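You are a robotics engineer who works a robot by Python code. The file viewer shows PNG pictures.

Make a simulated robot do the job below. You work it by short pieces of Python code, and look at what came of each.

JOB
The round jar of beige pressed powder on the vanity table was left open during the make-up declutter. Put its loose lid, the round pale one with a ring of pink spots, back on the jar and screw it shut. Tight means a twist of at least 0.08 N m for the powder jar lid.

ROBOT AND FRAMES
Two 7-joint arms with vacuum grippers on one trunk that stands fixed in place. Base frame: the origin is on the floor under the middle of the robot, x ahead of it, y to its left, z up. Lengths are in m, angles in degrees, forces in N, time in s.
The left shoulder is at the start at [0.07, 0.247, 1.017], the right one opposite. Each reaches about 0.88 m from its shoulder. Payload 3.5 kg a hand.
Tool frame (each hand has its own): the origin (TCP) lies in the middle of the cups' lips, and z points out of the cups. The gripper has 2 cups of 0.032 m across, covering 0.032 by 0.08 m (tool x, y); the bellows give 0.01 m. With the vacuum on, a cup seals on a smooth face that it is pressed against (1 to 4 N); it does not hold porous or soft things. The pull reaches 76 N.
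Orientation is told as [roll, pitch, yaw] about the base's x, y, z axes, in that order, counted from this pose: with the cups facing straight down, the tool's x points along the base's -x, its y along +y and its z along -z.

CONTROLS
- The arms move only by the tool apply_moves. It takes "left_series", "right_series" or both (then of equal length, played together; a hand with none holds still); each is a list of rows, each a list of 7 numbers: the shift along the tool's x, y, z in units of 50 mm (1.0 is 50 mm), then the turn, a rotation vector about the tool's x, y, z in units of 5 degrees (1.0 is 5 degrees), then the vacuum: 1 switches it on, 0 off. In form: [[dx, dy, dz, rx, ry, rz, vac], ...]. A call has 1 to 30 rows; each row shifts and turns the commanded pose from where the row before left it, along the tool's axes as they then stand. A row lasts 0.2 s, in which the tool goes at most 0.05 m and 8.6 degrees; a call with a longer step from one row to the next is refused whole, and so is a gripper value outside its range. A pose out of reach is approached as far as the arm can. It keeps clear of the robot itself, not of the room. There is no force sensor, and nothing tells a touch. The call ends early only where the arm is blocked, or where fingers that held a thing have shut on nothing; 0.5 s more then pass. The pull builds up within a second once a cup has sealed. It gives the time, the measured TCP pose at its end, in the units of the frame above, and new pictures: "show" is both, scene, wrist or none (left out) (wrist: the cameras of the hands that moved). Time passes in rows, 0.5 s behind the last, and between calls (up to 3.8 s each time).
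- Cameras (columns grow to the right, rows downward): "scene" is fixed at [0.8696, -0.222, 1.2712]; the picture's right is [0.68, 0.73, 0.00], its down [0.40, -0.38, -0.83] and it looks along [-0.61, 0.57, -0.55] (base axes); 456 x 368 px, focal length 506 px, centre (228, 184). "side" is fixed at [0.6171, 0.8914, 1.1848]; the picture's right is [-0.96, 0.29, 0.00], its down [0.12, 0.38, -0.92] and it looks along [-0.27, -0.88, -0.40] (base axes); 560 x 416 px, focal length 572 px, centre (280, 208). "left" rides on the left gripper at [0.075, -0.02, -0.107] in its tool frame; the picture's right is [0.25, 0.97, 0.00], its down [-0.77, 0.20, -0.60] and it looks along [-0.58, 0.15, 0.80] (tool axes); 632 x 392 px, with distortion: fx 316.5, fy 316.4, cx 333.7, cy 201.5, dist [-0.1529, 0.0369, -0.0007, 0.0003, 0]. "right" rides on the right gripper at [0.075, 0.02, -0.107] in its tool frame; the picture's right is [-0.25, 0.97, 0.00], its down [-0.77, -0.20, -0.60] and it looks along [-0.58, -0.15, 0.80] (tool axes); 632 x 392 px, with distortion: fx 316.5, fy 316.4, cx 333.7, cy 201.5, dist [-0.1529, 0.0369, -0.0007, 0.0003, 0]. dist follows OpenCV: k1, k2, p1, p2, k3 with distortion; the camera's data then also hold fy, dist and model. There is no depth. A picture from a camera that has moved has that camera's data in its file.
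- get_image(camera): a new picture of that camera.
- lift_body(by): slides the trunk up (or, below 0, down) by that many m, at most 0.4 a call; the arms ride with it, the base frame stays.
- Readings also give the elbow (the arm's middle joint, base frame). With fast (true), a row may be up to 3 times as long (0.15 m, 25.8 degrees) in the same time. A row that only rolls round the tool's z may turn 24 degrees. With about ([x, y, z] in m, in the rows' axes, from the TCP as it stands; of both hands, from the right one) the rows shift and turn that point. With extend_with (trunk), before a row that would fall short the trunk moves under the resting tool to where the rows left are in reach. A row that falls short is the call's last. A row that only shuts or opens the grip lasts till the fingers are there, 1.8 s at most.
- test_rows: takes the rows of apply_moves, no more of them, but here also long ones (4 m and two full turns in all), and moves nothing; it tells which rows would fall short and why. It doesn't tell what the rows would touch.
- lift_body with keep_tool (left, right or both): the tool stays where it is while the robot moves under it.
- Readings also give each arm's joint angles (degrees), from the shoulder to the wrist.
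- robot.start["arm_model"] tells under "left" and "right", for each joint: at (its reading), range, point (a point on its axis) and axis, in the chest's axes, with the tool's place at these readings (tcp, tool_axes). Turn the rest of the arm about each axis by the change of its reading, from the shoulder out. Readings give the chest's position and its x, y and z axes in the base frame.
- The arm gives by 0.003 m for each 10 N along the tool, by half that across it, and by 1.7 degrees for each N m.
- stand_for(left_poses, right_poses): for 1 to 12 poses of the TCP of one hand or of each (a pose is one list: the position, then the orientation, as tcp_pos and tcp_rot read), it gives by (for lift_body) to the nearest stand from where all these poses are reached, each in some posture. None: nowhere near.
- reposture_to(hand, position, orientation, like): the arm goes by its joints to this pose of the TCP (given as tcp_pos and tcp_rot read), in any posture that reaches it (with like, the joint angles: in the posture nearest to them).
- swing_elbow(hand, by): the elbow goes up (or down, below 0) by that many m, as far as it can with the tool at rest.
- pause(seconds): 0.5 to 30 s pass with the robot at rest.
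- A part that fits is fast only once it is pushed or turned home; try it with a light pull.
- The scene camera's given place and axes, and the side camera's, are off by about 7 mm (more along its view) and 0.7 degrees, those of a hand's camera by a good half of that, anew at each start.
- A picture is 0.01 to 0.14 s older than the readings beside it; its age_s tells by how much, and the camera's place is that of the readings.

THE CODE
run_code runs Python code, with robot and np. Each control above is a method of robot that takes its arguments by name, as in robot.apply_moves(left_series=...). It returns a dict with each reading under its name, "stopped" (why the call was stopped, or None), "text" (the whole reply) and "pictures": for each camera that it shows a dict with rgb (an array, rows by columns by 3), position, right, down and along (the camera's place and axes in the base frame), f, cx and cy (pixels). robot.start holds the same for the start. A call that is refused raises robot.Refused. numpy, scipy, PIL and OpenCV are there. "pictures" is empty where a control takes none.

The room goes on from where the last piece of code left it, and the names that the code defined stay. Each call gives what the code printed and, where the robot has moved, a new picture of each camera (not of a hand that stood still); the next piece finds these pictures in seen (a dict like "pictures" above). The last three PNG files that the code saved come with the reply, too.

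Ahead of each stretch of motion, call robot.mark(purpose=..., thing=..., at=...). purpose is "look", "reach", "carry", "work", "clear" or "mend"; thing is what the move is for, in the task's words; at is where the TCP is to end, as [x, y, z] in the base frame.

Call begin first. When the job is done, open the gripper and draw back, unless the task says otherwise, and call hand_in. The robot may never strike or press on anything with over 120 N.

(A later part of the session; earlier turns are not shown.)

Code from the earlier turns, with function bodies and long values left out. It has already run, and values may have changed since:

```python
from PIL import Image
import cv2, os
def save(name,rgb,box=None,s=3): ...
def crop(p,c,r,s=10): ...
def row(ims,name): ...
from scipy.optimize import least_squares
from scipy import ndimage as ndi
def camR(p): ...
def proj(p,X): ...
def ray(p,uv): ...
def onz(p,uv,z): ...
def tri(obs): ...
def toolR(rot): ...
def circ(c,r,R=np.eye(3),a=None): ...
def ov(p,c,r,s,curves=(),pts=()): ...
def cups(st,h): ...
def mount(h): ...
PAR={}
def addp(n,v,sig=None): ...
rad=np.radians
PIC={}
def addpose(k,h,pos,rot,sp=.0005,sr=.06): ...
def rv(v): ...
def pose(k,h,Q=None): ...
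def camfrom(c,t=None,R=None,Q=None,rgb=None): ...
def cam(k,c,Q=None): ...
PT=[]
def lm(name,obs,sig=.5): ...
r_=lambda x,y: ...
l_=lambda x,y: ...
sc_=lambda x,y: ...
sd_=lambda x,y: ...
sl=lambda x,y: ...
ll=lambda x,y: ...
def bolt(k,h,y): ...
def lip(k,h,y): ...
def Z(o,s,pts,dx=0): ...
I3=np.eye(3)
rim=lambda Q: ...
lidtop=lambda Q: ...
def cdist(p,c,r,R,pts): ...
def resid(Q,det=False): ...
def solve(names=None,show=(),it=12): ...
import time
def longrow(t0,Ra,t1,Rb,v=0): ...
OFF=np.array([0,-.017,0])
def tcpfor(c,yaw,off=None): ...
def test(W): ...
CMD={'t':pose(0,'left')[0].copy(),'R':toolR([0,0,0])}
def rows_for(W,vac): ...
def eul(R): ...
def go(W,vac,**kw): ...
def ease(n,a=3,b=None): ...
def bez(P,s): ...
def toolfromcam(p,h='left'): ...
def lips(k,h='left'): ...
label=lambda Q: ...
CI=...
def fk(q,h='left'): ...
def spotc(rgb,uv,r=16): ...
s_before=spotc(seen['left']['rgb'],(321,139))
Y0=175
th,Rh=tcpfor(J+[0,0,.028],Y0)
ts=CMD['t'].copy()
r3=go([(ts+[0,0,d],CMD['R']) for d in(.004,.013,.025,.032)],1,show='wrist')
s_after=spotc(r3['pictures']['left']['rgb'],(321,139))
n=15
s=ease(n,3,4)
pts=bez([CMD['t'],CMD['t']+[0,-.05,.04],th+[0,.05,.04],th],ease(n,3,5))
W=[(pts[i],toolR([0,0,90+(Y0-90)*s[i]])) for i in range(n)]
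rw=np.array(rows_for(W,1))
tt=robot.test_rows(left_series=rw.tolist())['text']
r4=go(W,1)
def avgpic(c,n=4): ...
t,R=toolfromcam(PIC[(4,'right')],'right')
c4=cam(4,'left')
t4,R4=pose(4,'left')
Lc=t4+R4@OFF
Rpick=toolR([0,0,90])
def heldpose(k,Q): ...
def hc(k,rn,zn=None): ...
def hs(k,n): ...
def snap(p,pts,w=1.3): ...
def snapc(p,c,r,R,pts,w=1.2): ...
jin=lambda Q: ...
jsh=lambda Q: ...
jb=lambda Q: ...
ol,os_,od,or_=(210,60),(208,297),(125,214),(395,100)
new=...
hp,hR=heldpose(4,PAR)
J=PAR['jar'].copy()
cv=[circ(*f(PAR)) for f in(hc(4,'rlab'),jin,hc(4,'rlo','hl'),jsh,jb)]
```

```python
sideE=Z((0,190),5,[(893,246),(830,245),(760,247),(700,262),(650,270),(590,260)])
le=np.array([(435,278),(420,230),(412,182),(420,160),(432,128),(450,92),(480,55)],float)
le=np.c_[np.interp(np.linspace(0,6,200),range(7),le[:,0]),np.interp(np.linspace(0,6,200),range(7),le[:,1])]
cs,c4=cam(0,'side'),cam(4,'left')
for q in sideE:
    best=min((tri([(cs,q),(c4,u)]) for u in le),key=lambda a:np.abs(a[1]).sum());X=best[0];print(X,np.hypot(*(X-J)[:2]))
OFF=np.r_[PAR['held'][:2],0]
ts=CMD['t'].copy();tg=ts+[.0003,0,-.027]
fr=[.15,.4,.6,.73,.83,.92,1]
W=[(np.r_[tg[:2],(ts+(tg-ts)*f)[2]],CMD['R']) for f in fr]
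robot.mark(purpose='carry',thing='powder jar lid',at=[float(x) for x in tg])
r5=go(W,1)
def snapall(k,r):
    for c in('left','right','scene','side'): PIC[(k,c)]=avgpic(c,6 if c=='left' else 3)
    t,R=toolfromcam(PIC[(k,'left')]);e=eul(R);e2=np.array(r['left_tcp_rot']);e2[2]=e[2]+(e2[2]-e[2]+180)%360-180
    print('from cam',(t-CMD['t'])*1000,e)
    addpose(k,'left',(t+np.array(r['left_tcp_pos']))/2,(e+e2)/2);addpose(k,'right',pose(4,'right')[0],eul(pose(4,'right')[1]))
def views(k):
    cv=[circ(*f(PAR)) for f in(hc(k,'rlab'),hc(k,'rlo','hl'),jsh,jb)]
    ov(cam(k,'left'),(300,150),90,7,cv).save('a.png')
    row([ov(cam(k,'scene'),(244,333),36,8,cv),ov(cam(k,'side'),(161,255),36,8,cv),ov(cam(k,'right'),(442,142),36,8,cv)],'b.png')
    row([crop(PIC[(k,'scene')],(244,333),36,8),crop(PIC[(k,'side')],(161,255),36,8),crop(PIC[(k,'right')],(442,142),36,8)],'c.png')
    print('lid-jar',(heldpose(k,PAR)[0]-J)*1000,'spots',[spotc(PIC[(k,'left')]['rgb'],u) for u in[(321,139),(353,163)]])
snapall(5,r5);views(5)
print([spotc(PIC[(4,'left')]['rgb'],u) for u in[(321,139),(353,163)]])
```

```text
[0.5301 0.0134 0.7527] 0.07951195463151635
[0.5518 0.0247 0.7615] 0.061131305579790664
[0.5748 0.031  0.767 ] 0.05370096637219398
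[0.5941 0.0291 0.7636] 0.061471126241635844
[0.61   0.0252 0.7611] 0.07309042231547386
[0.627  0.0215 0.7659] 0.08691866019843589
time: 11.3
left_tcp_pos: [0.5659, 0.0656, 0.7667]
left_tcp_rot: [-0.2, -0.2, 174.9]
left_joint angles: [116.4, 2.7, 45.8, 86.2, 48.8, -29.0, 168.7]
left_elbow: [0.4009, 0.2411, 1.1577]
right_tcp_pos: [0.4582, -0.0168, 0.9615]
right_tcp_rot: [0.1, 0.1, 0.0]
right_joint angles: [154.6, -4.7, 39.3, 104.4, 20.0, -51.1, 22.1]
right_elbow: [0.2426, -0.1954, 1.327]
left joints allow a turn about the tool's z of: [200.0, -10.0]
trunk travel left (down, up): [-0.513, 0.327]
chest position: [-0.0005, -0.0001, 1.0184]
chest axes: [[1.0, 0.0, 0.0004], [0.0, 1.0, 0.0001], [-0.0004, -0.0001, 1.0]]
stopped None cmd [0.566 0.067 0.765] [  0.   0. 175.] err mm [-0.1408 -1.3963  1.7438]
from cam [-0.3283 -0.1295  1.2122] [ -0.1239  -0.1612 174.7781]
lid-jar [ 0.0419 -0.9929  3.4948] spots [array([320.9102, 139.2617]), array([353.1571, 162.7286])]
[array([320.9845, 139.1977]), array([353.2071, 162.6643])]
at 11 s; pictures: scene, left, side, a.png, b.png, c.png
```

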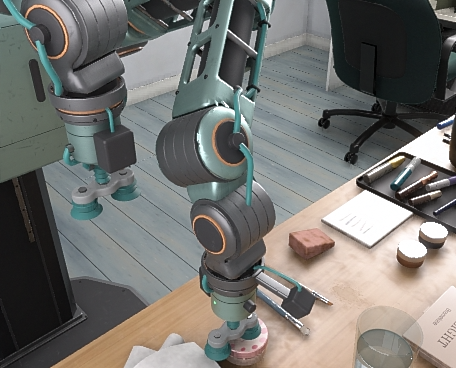

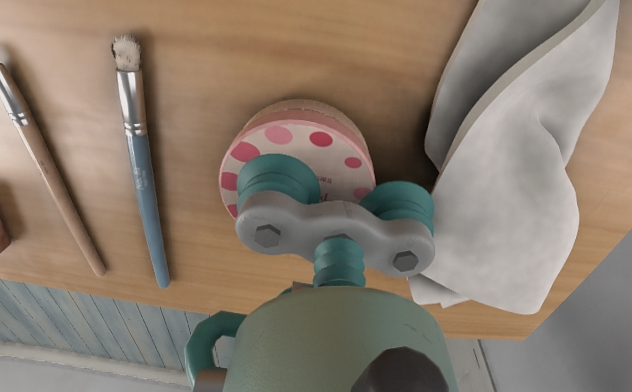

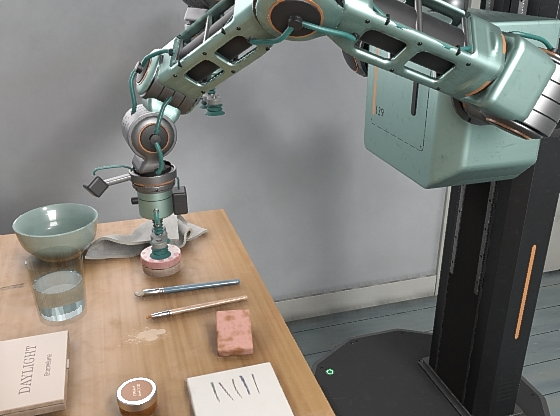

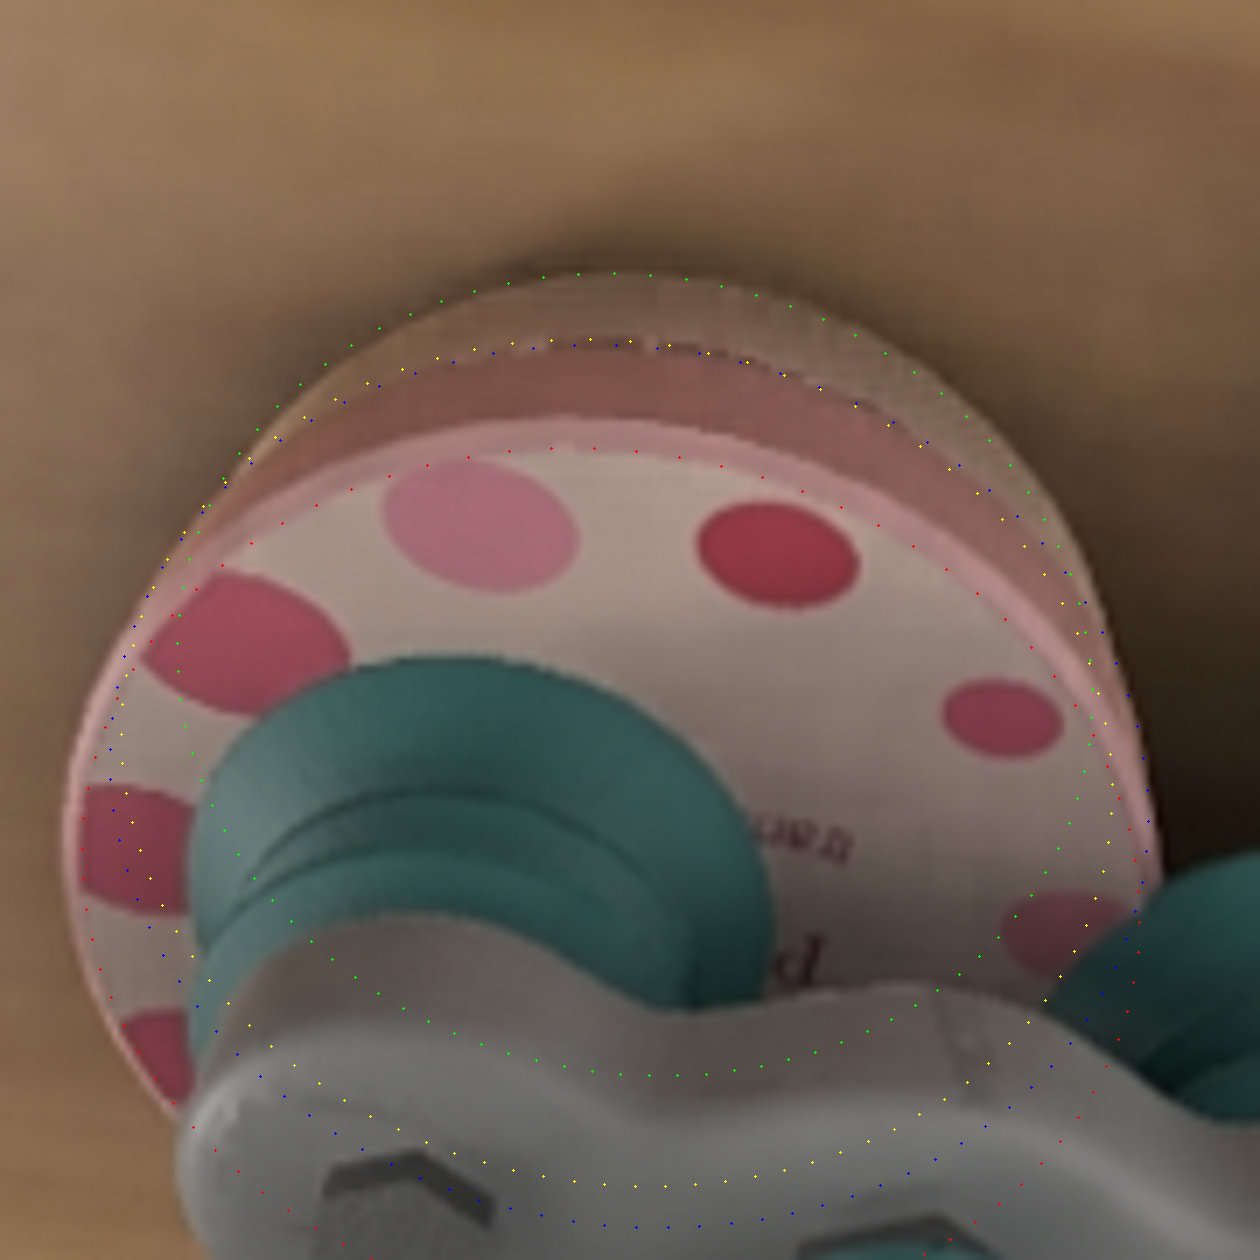

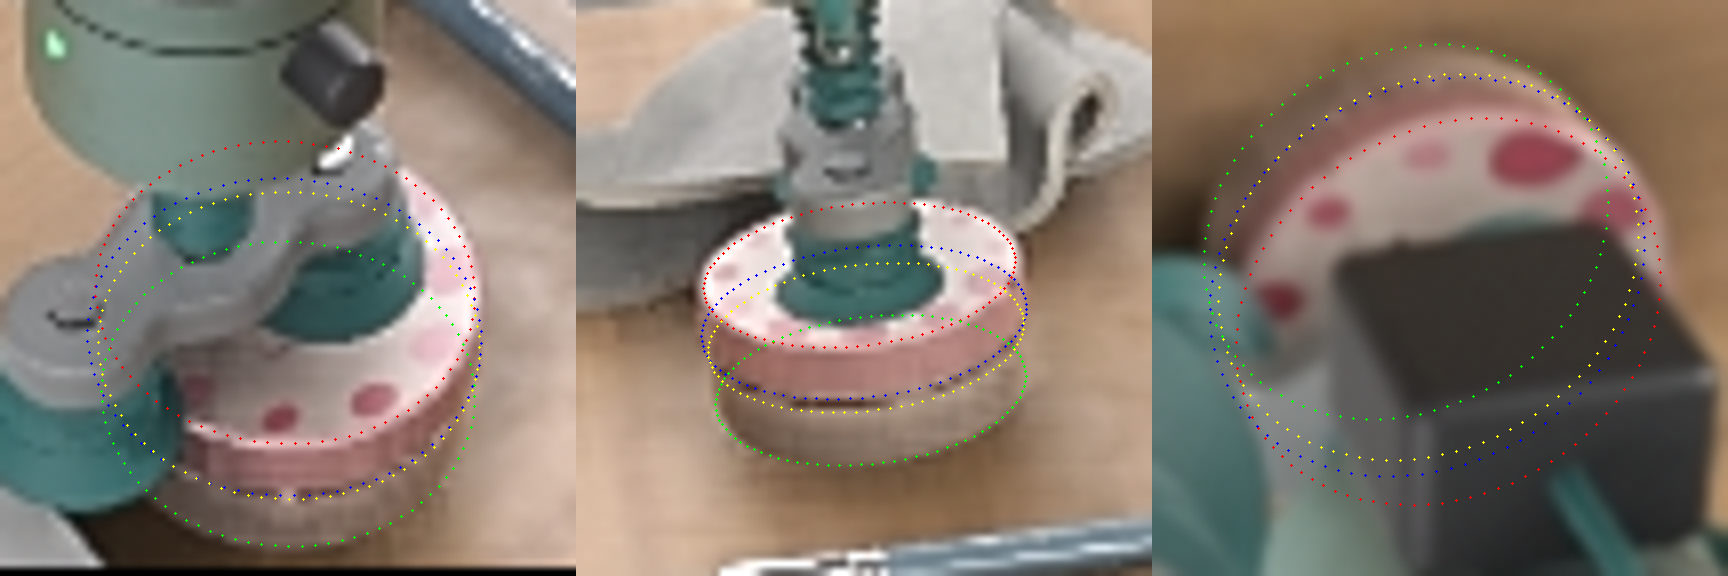

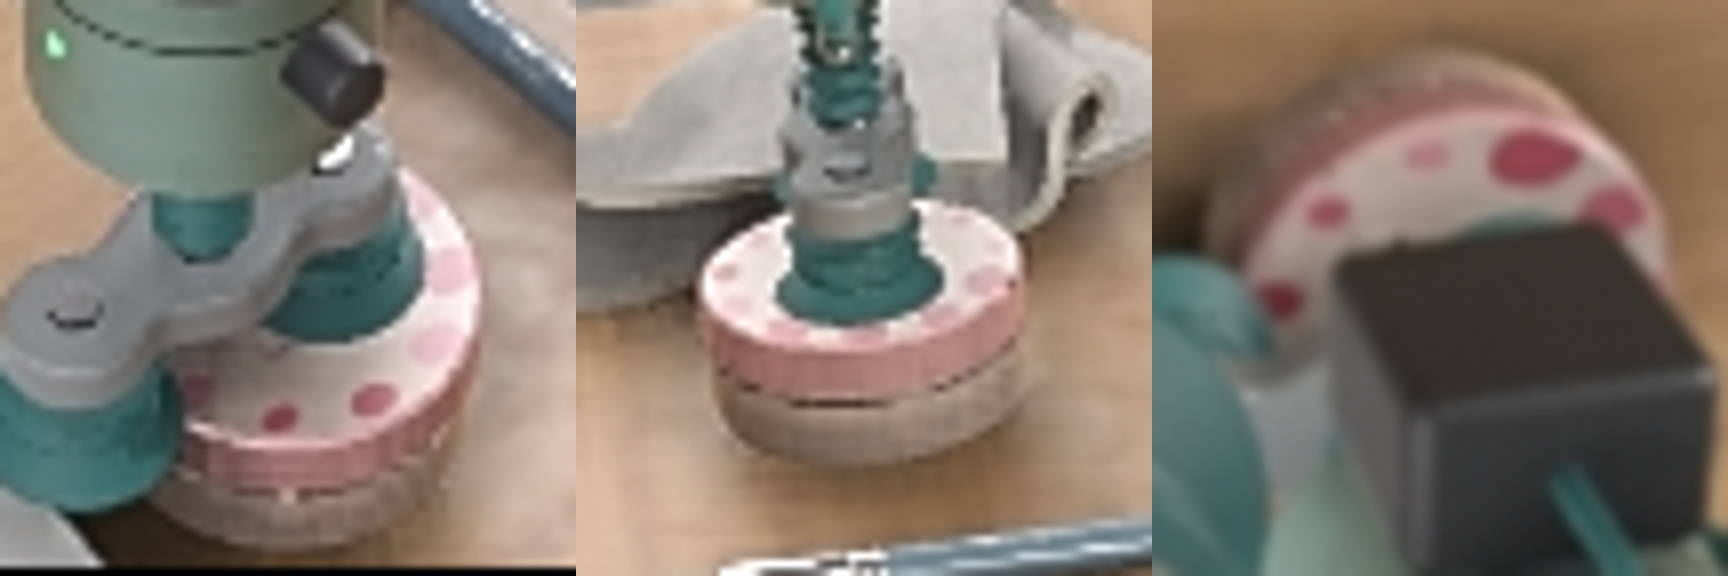

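```python
C0=CMD['t']+CMD['R']@OFF;print(C0,J)
YAW=[175.]
def screw(deg,z1,n,zrows=None,a=2,b=2):
    s=ease(n,a,b);z0=CMD['t'][2]
    zs=np.interp(np.arange(1,n+1),*zip(*([(0,z0)]+(zrows or [])+[(n,z1)])))
    W=[tcpfor([C0[0],C0[1],zs[i]],YAW[0]-deg*s[i]) for i in range(n)]
    rw=np.array(rows_for(W,1));assert np.abs(rw[:,5]).max()*5<8.58,rw[:,5]*5
    tt=robot.test_rows(left_series=rw.tolist())['text'];print(tt);assert 'every row' in tt
    robot.mark(purpose='work',thing='powder jar lid',at=[float(x) for x in W[-1][0]])
    r=go(W,1);YAW[0]-=deg;return r
r6=screw(240,.7595,30,[(8,.7615)])
snapall(6,r6);views(6)
```

```text
[0.5668 0.0838 0.765 ] [0.5666 0.084  0.7635]
every row is in reach
time: 17.6
left_tcp_pos: [0.5822, 0.0917, 0.7617]
left_tcp_rot: [-0.7, -0.3, -64.7]
left_joint angles: [126.5, -14.0, 8.7, 87.9, -2.3, -37.6, -46.9]
left_elbow: [0.3653, 0.1575, 1.1997]
right_tcp_pos: [0.4583, -0.0165, 0.9617]
right_tcp_rot: [0.1, 0.1, 0.0]
right_joint angles: [154.6, -4.7, 39.4, 104.4, 20.0, -51.1, 22.0]
right_elbow: [0.2426, -0.1954, 1.327]
left joints allow a turn about the tool's z of: [40.0, -260.0]
trunk travel left (down, up): [-0.513, 0.327]
chest position: [-0.0004, 0.0002, 1.018]
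chest axes: [[1.0, 0.0, 0.0003], [0.0, 1.0, -0.0002], [-0.0003, 0.0002, 1.0]]
stopped None cmd [0.5817 0.0916 0.7595] [  0.   0. -65.] err mm [0.489  0.1297 2.2   ]
from cam [1.0891 1.949  3.2836] [ -0.6179  -0.2992 -64.7266]
lid-jar [ 1.0605  0.7449 -0.5503] spots [array([320.5929, 142.9572]), array([353.4623, 166.8962])]
at 18 s; pictures: scene, left, side, a.png, b.png, c.png
```

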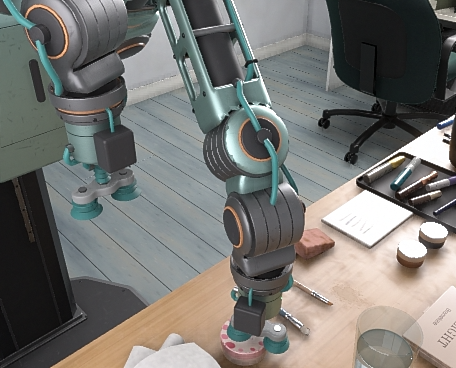

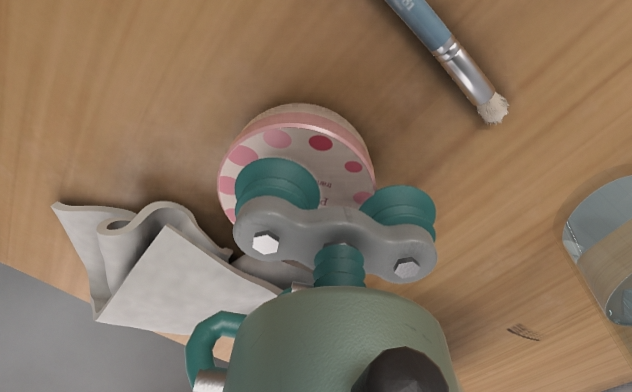

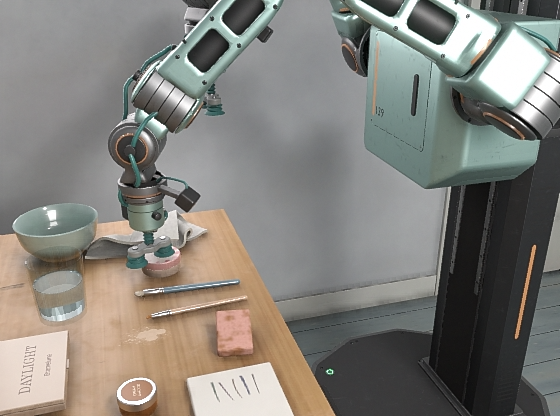

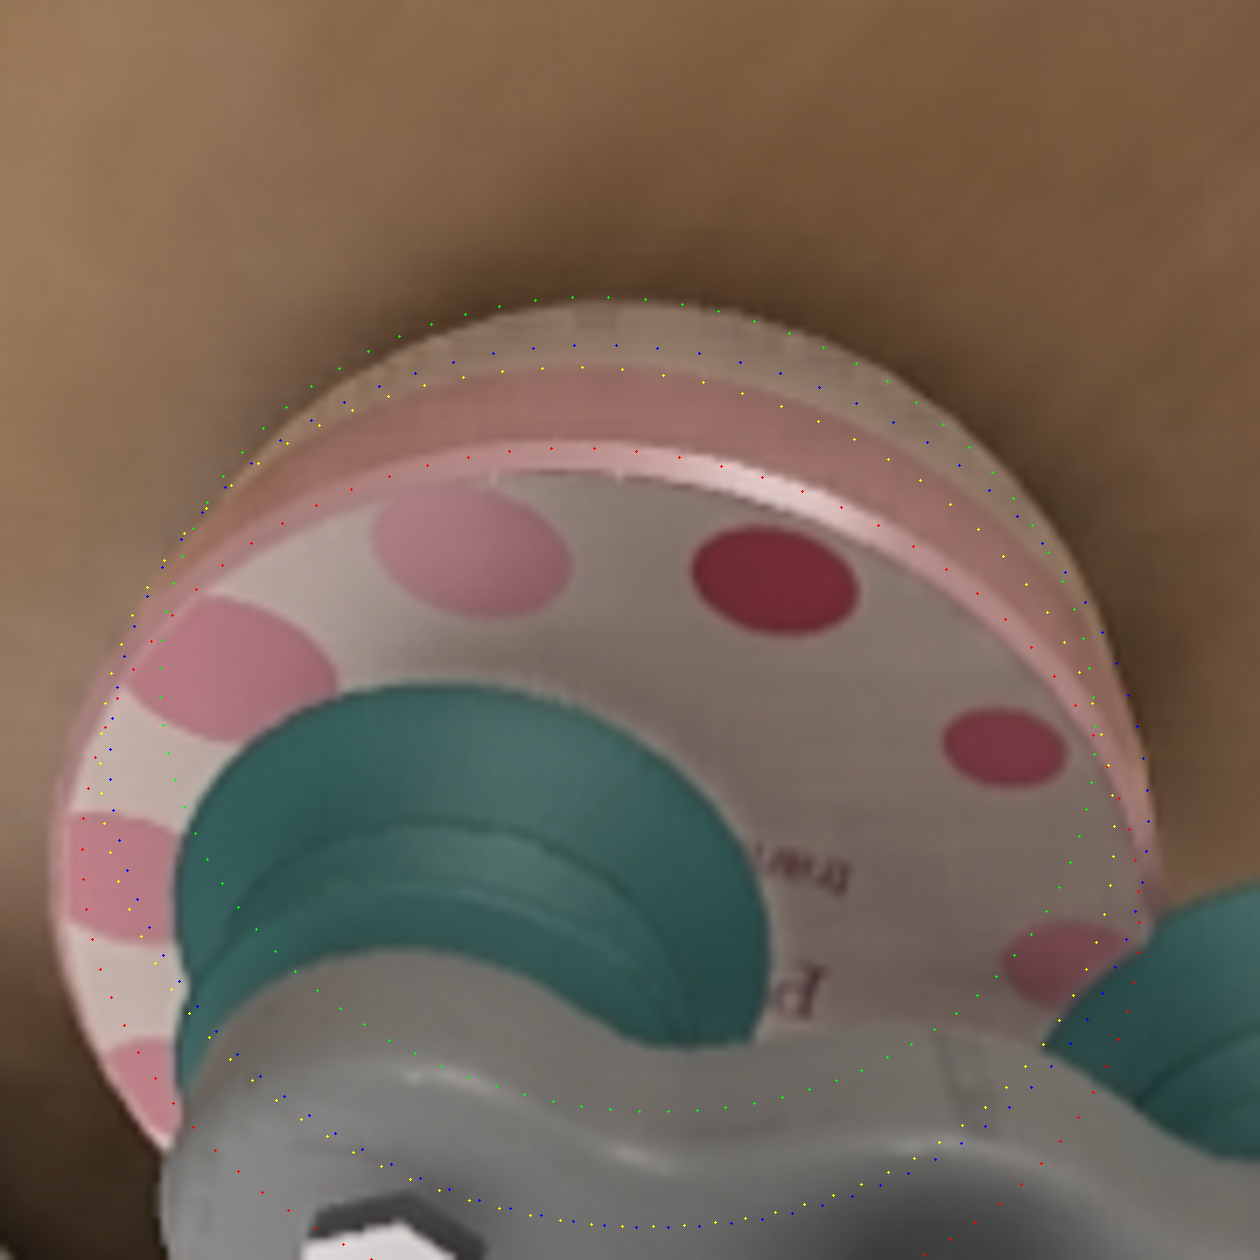

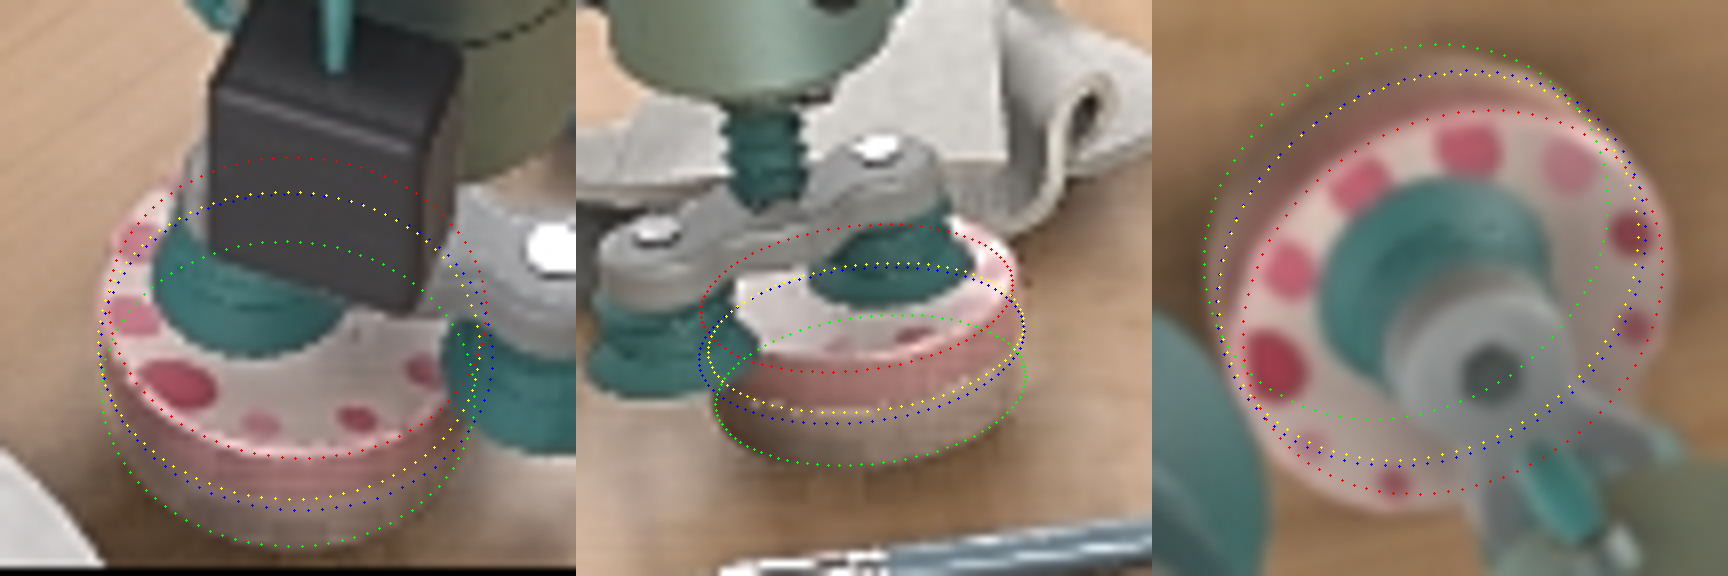

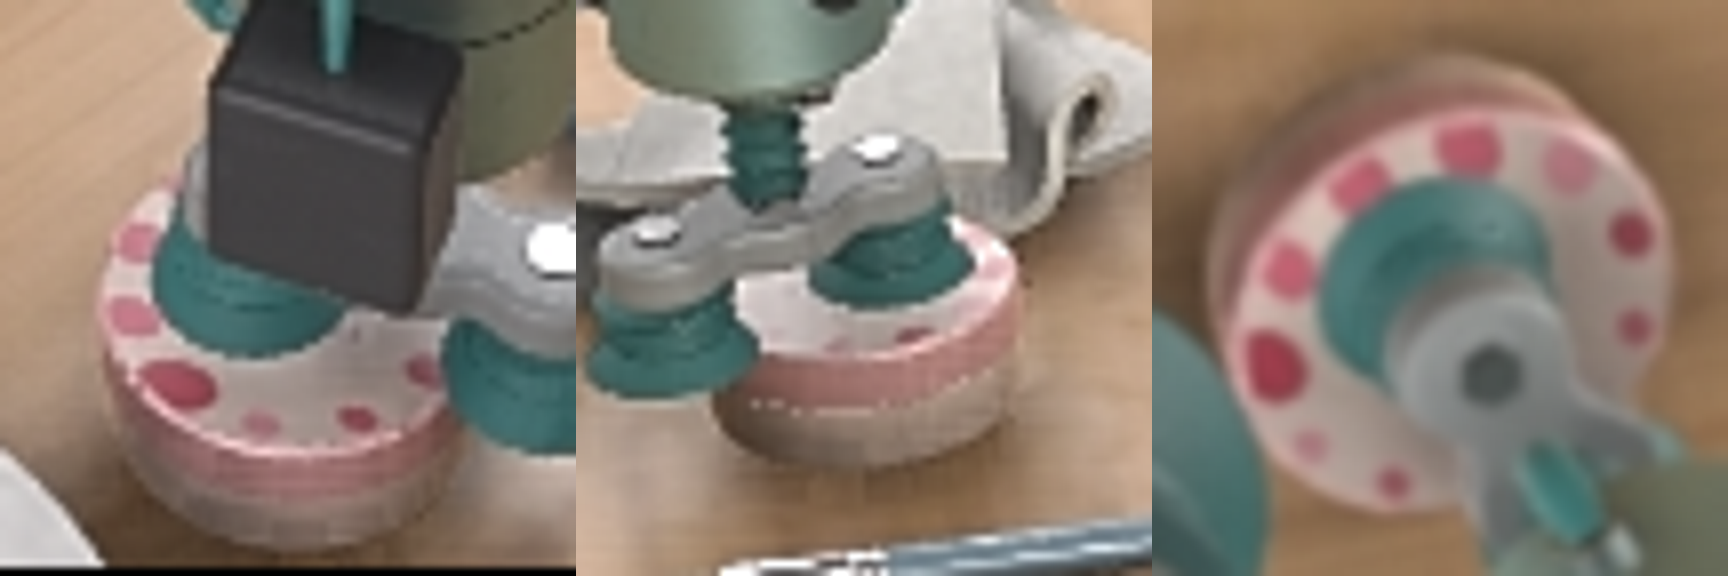

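```python
def unwrap(p,c,r=.0302,z0=.7425,z1=.7530,nz=24,A=np.arange(0,360,.5)):
    a=rad(A);zs=np.linspace(z1,z0,nz)
    X=np.stack([np.c_[c[0]+r*np.cos(a),c[1]+r*np.sin(a),z+0*a] for z in zs])
    uv=proj(p,X.reshape(-1,3))-.5;g=p['rgb'].astype(float).mean(2)
    im=ndi.map_coordinates(g,[uv[:,1],uv[:,0]],order=3).reshape(nz,-1)
    d=p['position'][:2]-X[0,:,:2];vis=(d[:,0]*np.cos(a)+d[:,1]*np.sin(a))/np.linalg.norm(d,axis=1)>.3
    return im,vis
def fitbase(k,c):
    p=cam(k,c);az=np.degrees(np.arctan2(*(p['position']-J)[[1,0]]));cc,r,_=jb(PAR);cc=cc.copy()
    for w in(3,1.5):
        pts=snapc(p,cc,r,I3,proj(p,circ(cc,r,I3,az+np.linspace(-50,50,21))),w)
        x=least_squares(lambda x:cdist(p,np.r_[x,cc[2]],r,I3,pts),cc[:2],x_scale=.001,loss='soft_l1',f_scale=.3).x;cc[:2]=x
    return cc
def strip(k,c):
    cc=fitbase(k,c) if c=='left' else J
    im,vis=unwrap(cam(k,c),cc);lg=np.log(im.clip(1));hp=lg-ndi.gaussian_filter1d(lg,8,axis=1,mode='wrap');return hp*vis,vis
def showstrips(keys,name='a.png'):
    out=[]
    for k,c in keys:
        hp,vis=strip(k,c);m=np.tile(hp[4:-4].mean(0),(10,1));out+= [hp,m,np.full((3,720),-1)]
    Image.fromarray((128+np.vstack(out)*2500).clip(0,255).astype(np.uint8)).resize((1440,len(keys)*37*3),Image.BICUBIC).save(name)
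showstrips([(4,'left'),(5,'left'),(6,'left'),(4,'scene'),(5,'scene'),(6,'scene'),(4,'side'),(5,'side'),(6,'side')])
def lidintool(k):
    p=camfrom('left',np.zeros(3),np.eye(3),rgb=PIC[(k,'left')]['rgb'])
    return [spotc(p['rgb'],u,rr) for u,rr in[((321,141),18),((353,165),14),((277,137),20)]]
for k in(2,3,4,5,6):print(k,lidintool(k))
```

```text
2 [array([321.1308, 139.5846]), array([353.0214, 163.2286]), array([278.4351, 135.1394])]
3 [array([321.15  , 139.6385]), array([353.2397, 163.3425]), array([277.7733, 134.6959])]
4 [array([320.9845, 139.1977]), array([353.1759, 162.6034]), array([276.5381, 128.9322])]
5 [array([320.9102, 139.2617]), array([353.2778, 162.6736]), array([276.4972, 128.9716])]
6 [array([320.5929, 142.9572]), array([353.4392, 166.8581]), array([276.6092, 130.5742])]
at 18 s; pictures: a.png
```

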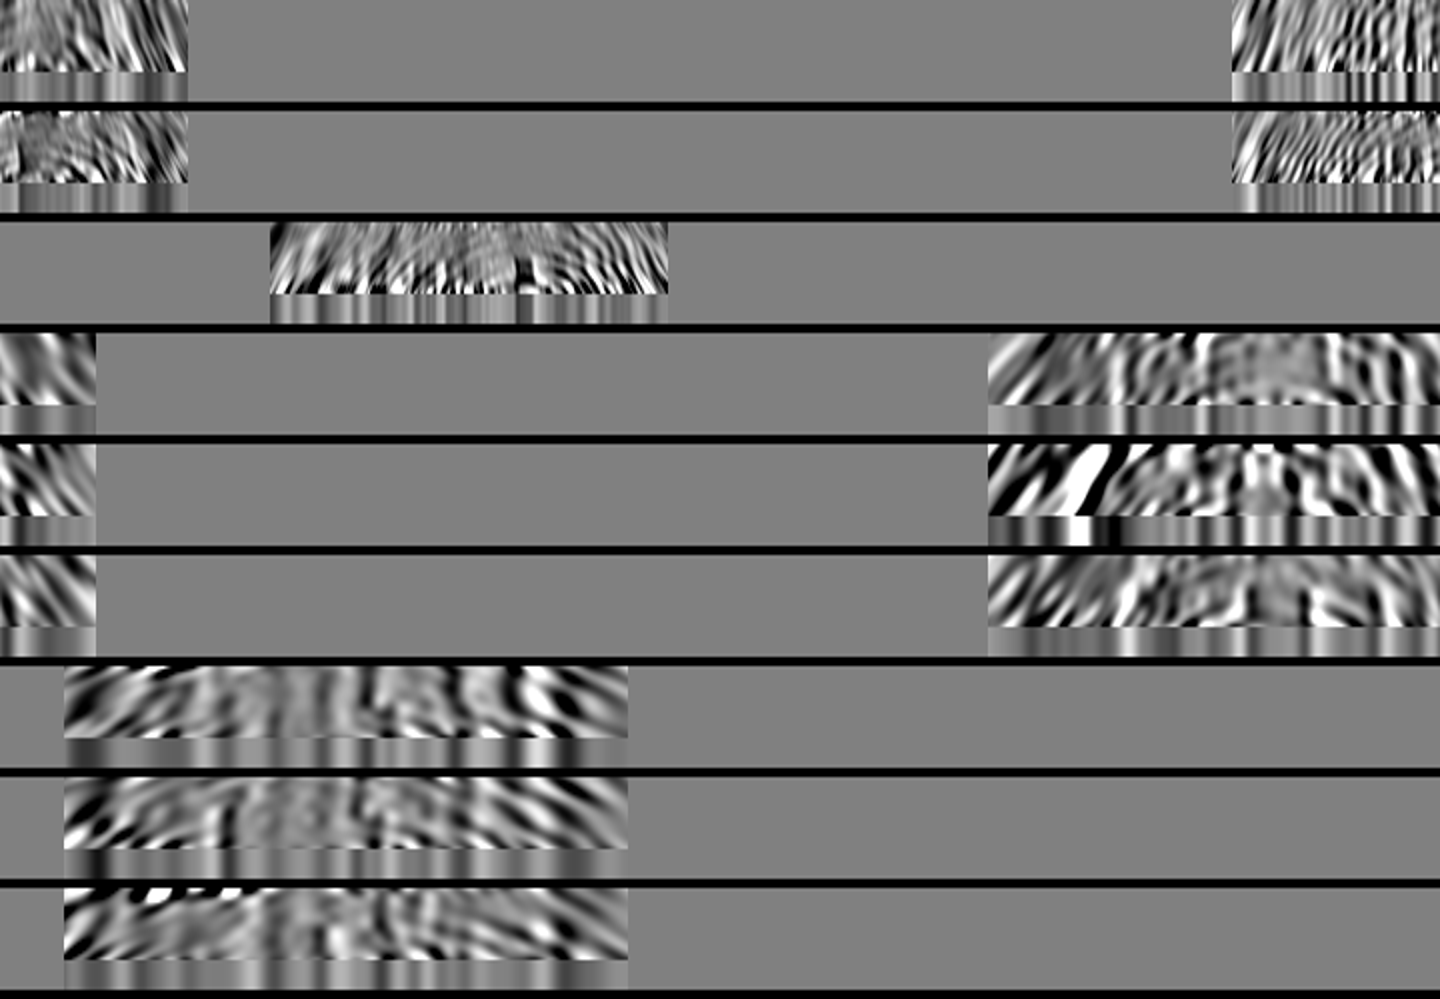

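```python
r7=screw(72,.7505,11,[(4,.7505)])
snapall(7,r7);views(7)
```

```text
every row is in reach
time: 20.2
left_tcp_pos: [0.5797, 0.0727, 0.757]
left_tcp_rot: [0.0, -0.2, -136.8]
left_joint angles: [125.4, -14.3, 12.6, 86.6, 2.6, -37.7, -119.6]
left_elbow: [0.3695, 0.1494, 1.1927]
right_tcp_pos: [0.4564, -0.0154, 0.9612]
right_tcp_rot: [0.1, 0.0, 0.0]
right_joint angles: [154.6, -4.7, 39.4, 104.4, 20.0, -51.0, 22.0]
right_elbow: [0.2431, -0.1976, 1.3298]
left joints allow a turn about the tool's z of: [40.0, -330.0]
trunk travel left (down, up): [-0.513, 0.327]
chest position: [-0.0015, 0.001, 1.0191]
chest axes: [[1.0, 0.0, 0.0017], [0.0, 1.0, 0.0003], [-0.0017, -0.0003, 1.0]]
stopped None cmd [0.5788 0.072  0.7505] [   0.    0. -137.] err mm [0.9213 0.6924 6.5   ]
from cam [ 1.3304 -0.4167  9.1597] [   0.0788   -0.2529 -136.8573]
lid-jar [ 1.3194 -0.1227 -4.6681] spots [None, None]
at 20 s; pictures: scene, left, side, a.png, b.png, c.png
```

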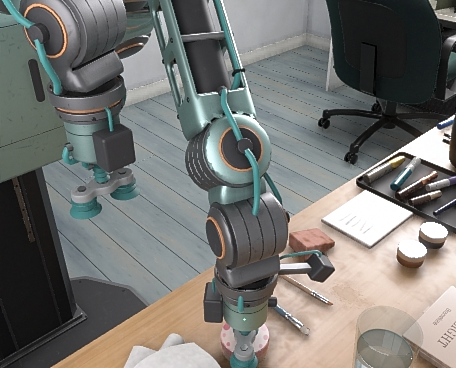

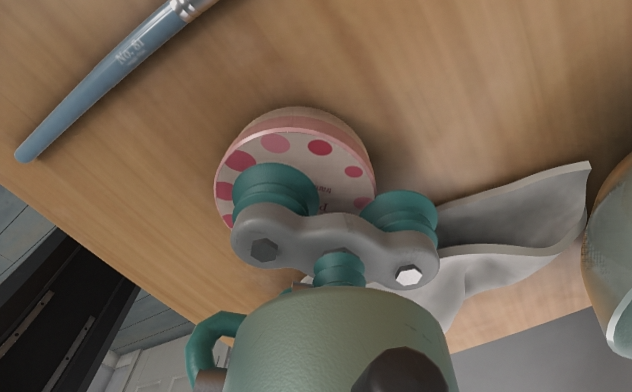

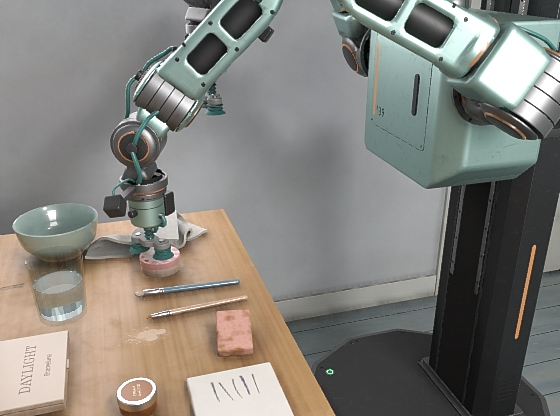

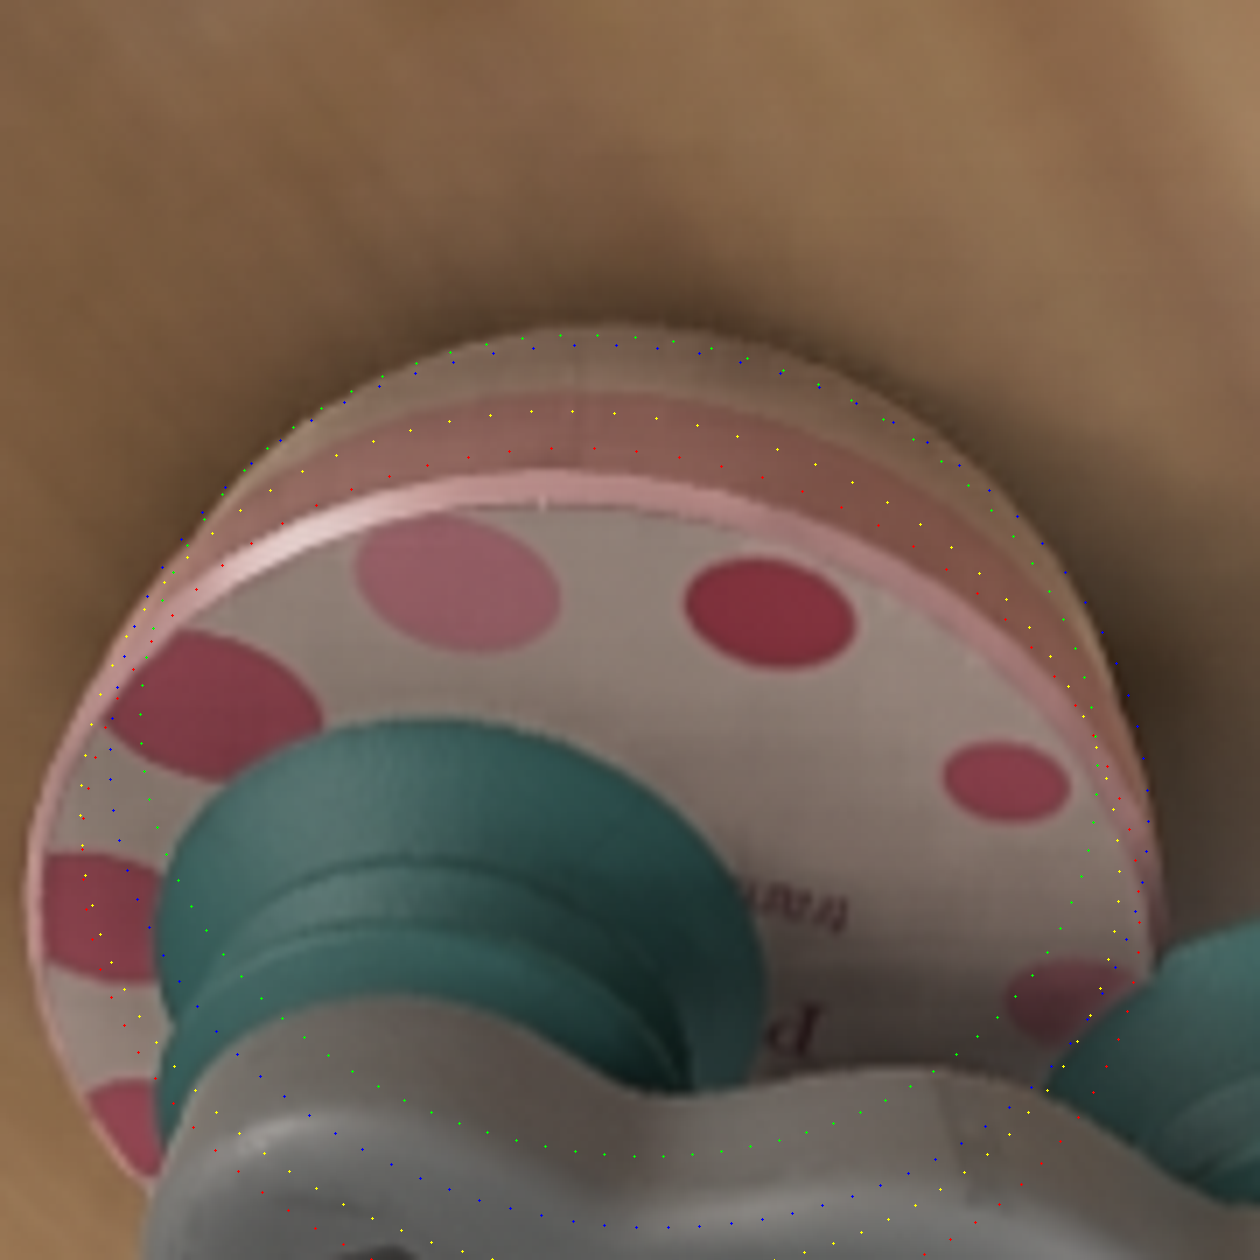

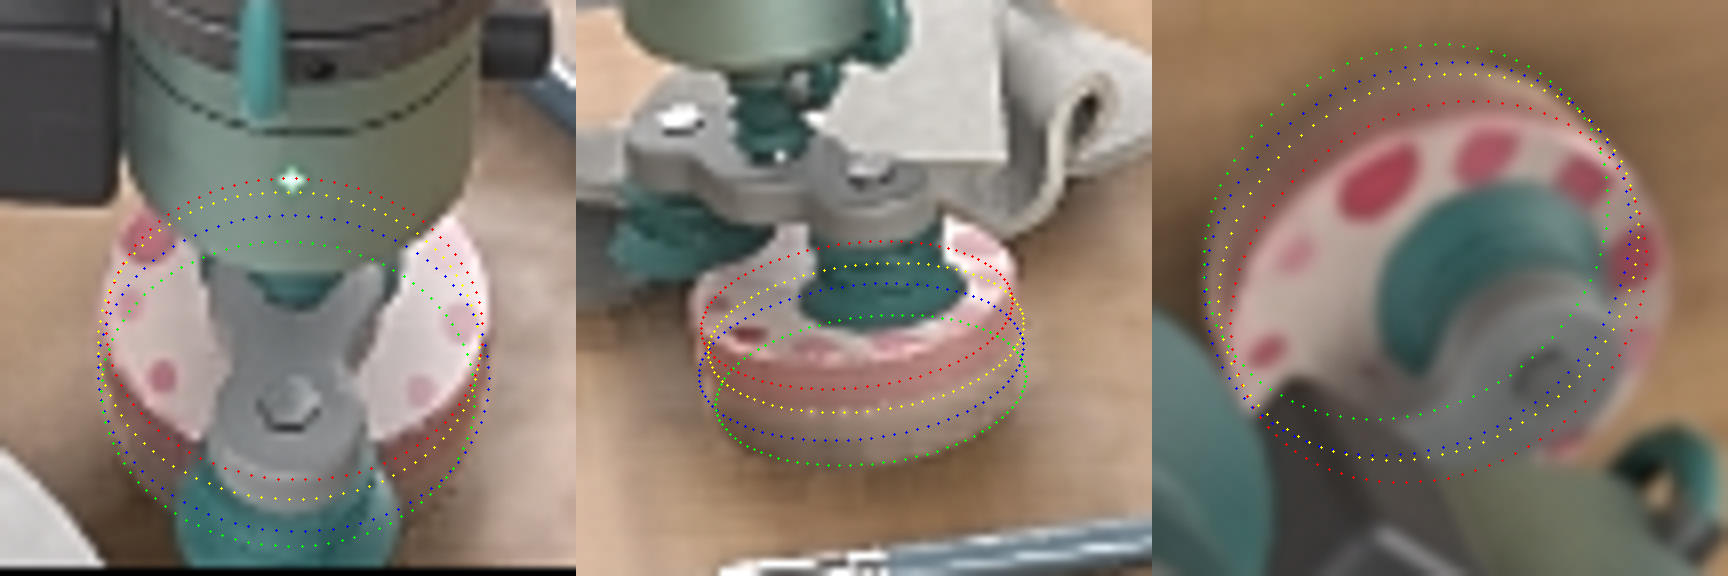

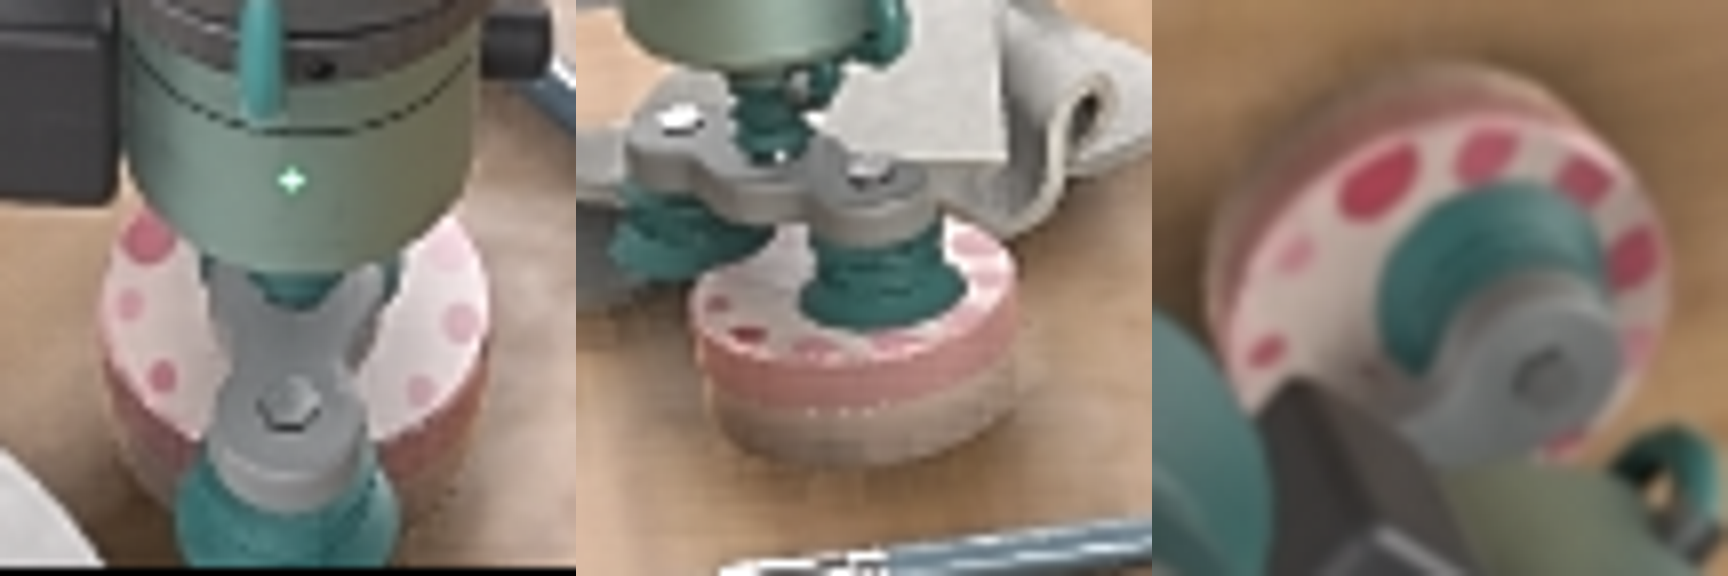

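```python
t0=time.time()
def stack(c,n):
    return np.array([robot.get_image(camera=c)['pictures'][c]['rgb'] for _ in range(n)],float)
A7={c:stack(c,n) for c,n in(('left',24),('side',16),('scene',8))}
print(time.time()-t0,{c:A7[c].std(0).mean() for c in A7})
g=robot.get_image(camera='left');print({k:v for k,v in g.items() if k!='pictures'});t,R=toolfromcam(g['pictures']['left']);print(t,eul(R))
for c in A7: PIC[(7,c)]['f64']=A7[c].mean(0)
def enh(p,box,s=9,gain=5):
    a=p.get('f64',p['rgb']).astype(np.float32).mean(2)[box[1]:box[3],box[0]:box[2]]
    a=cv2.resize(a,None,fx=s,fy=s,interpolation=cv2.INTER_CUBIC);return Image.fromarray((128+gain*(a-ndi.gaussian_filter(a,3*s))).clip(0,255).astype(np.uint8)).convert('RGB')
def col(ims,name):
    o=Image.new('RGB',(max(i.width for i in ims),sum(i.height for i in ims)));y=0
    for i in ims:o.paste(i,(0,y));y+=i.height
    o.save(name)
col([enh(PIC[(4,'left')],(225,72,385,122),8,10)]+[enh(PIC[(k,'left')],(220,95,380,145),8,10) for k in(5,6,7)],'a.png')
col([enh(PIC[(k,'side')],(136,256,186,281),14,6) for k in(4,5,6,7)],'b.png')
```

```text
17.910228490829468 {'left': np.float64(5.42672381696767), 'side': np.float64(0.7449085068179561), 'scene': np.float64(0.6888332381215668)}
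{'stopped': None, 'text': 'taken', 'taken': ''}
[0.5801 0.0716 0.7597] [   0.0788   -0.2529 -136.8573]
at 20 s; pictures: a.png, b.png
```

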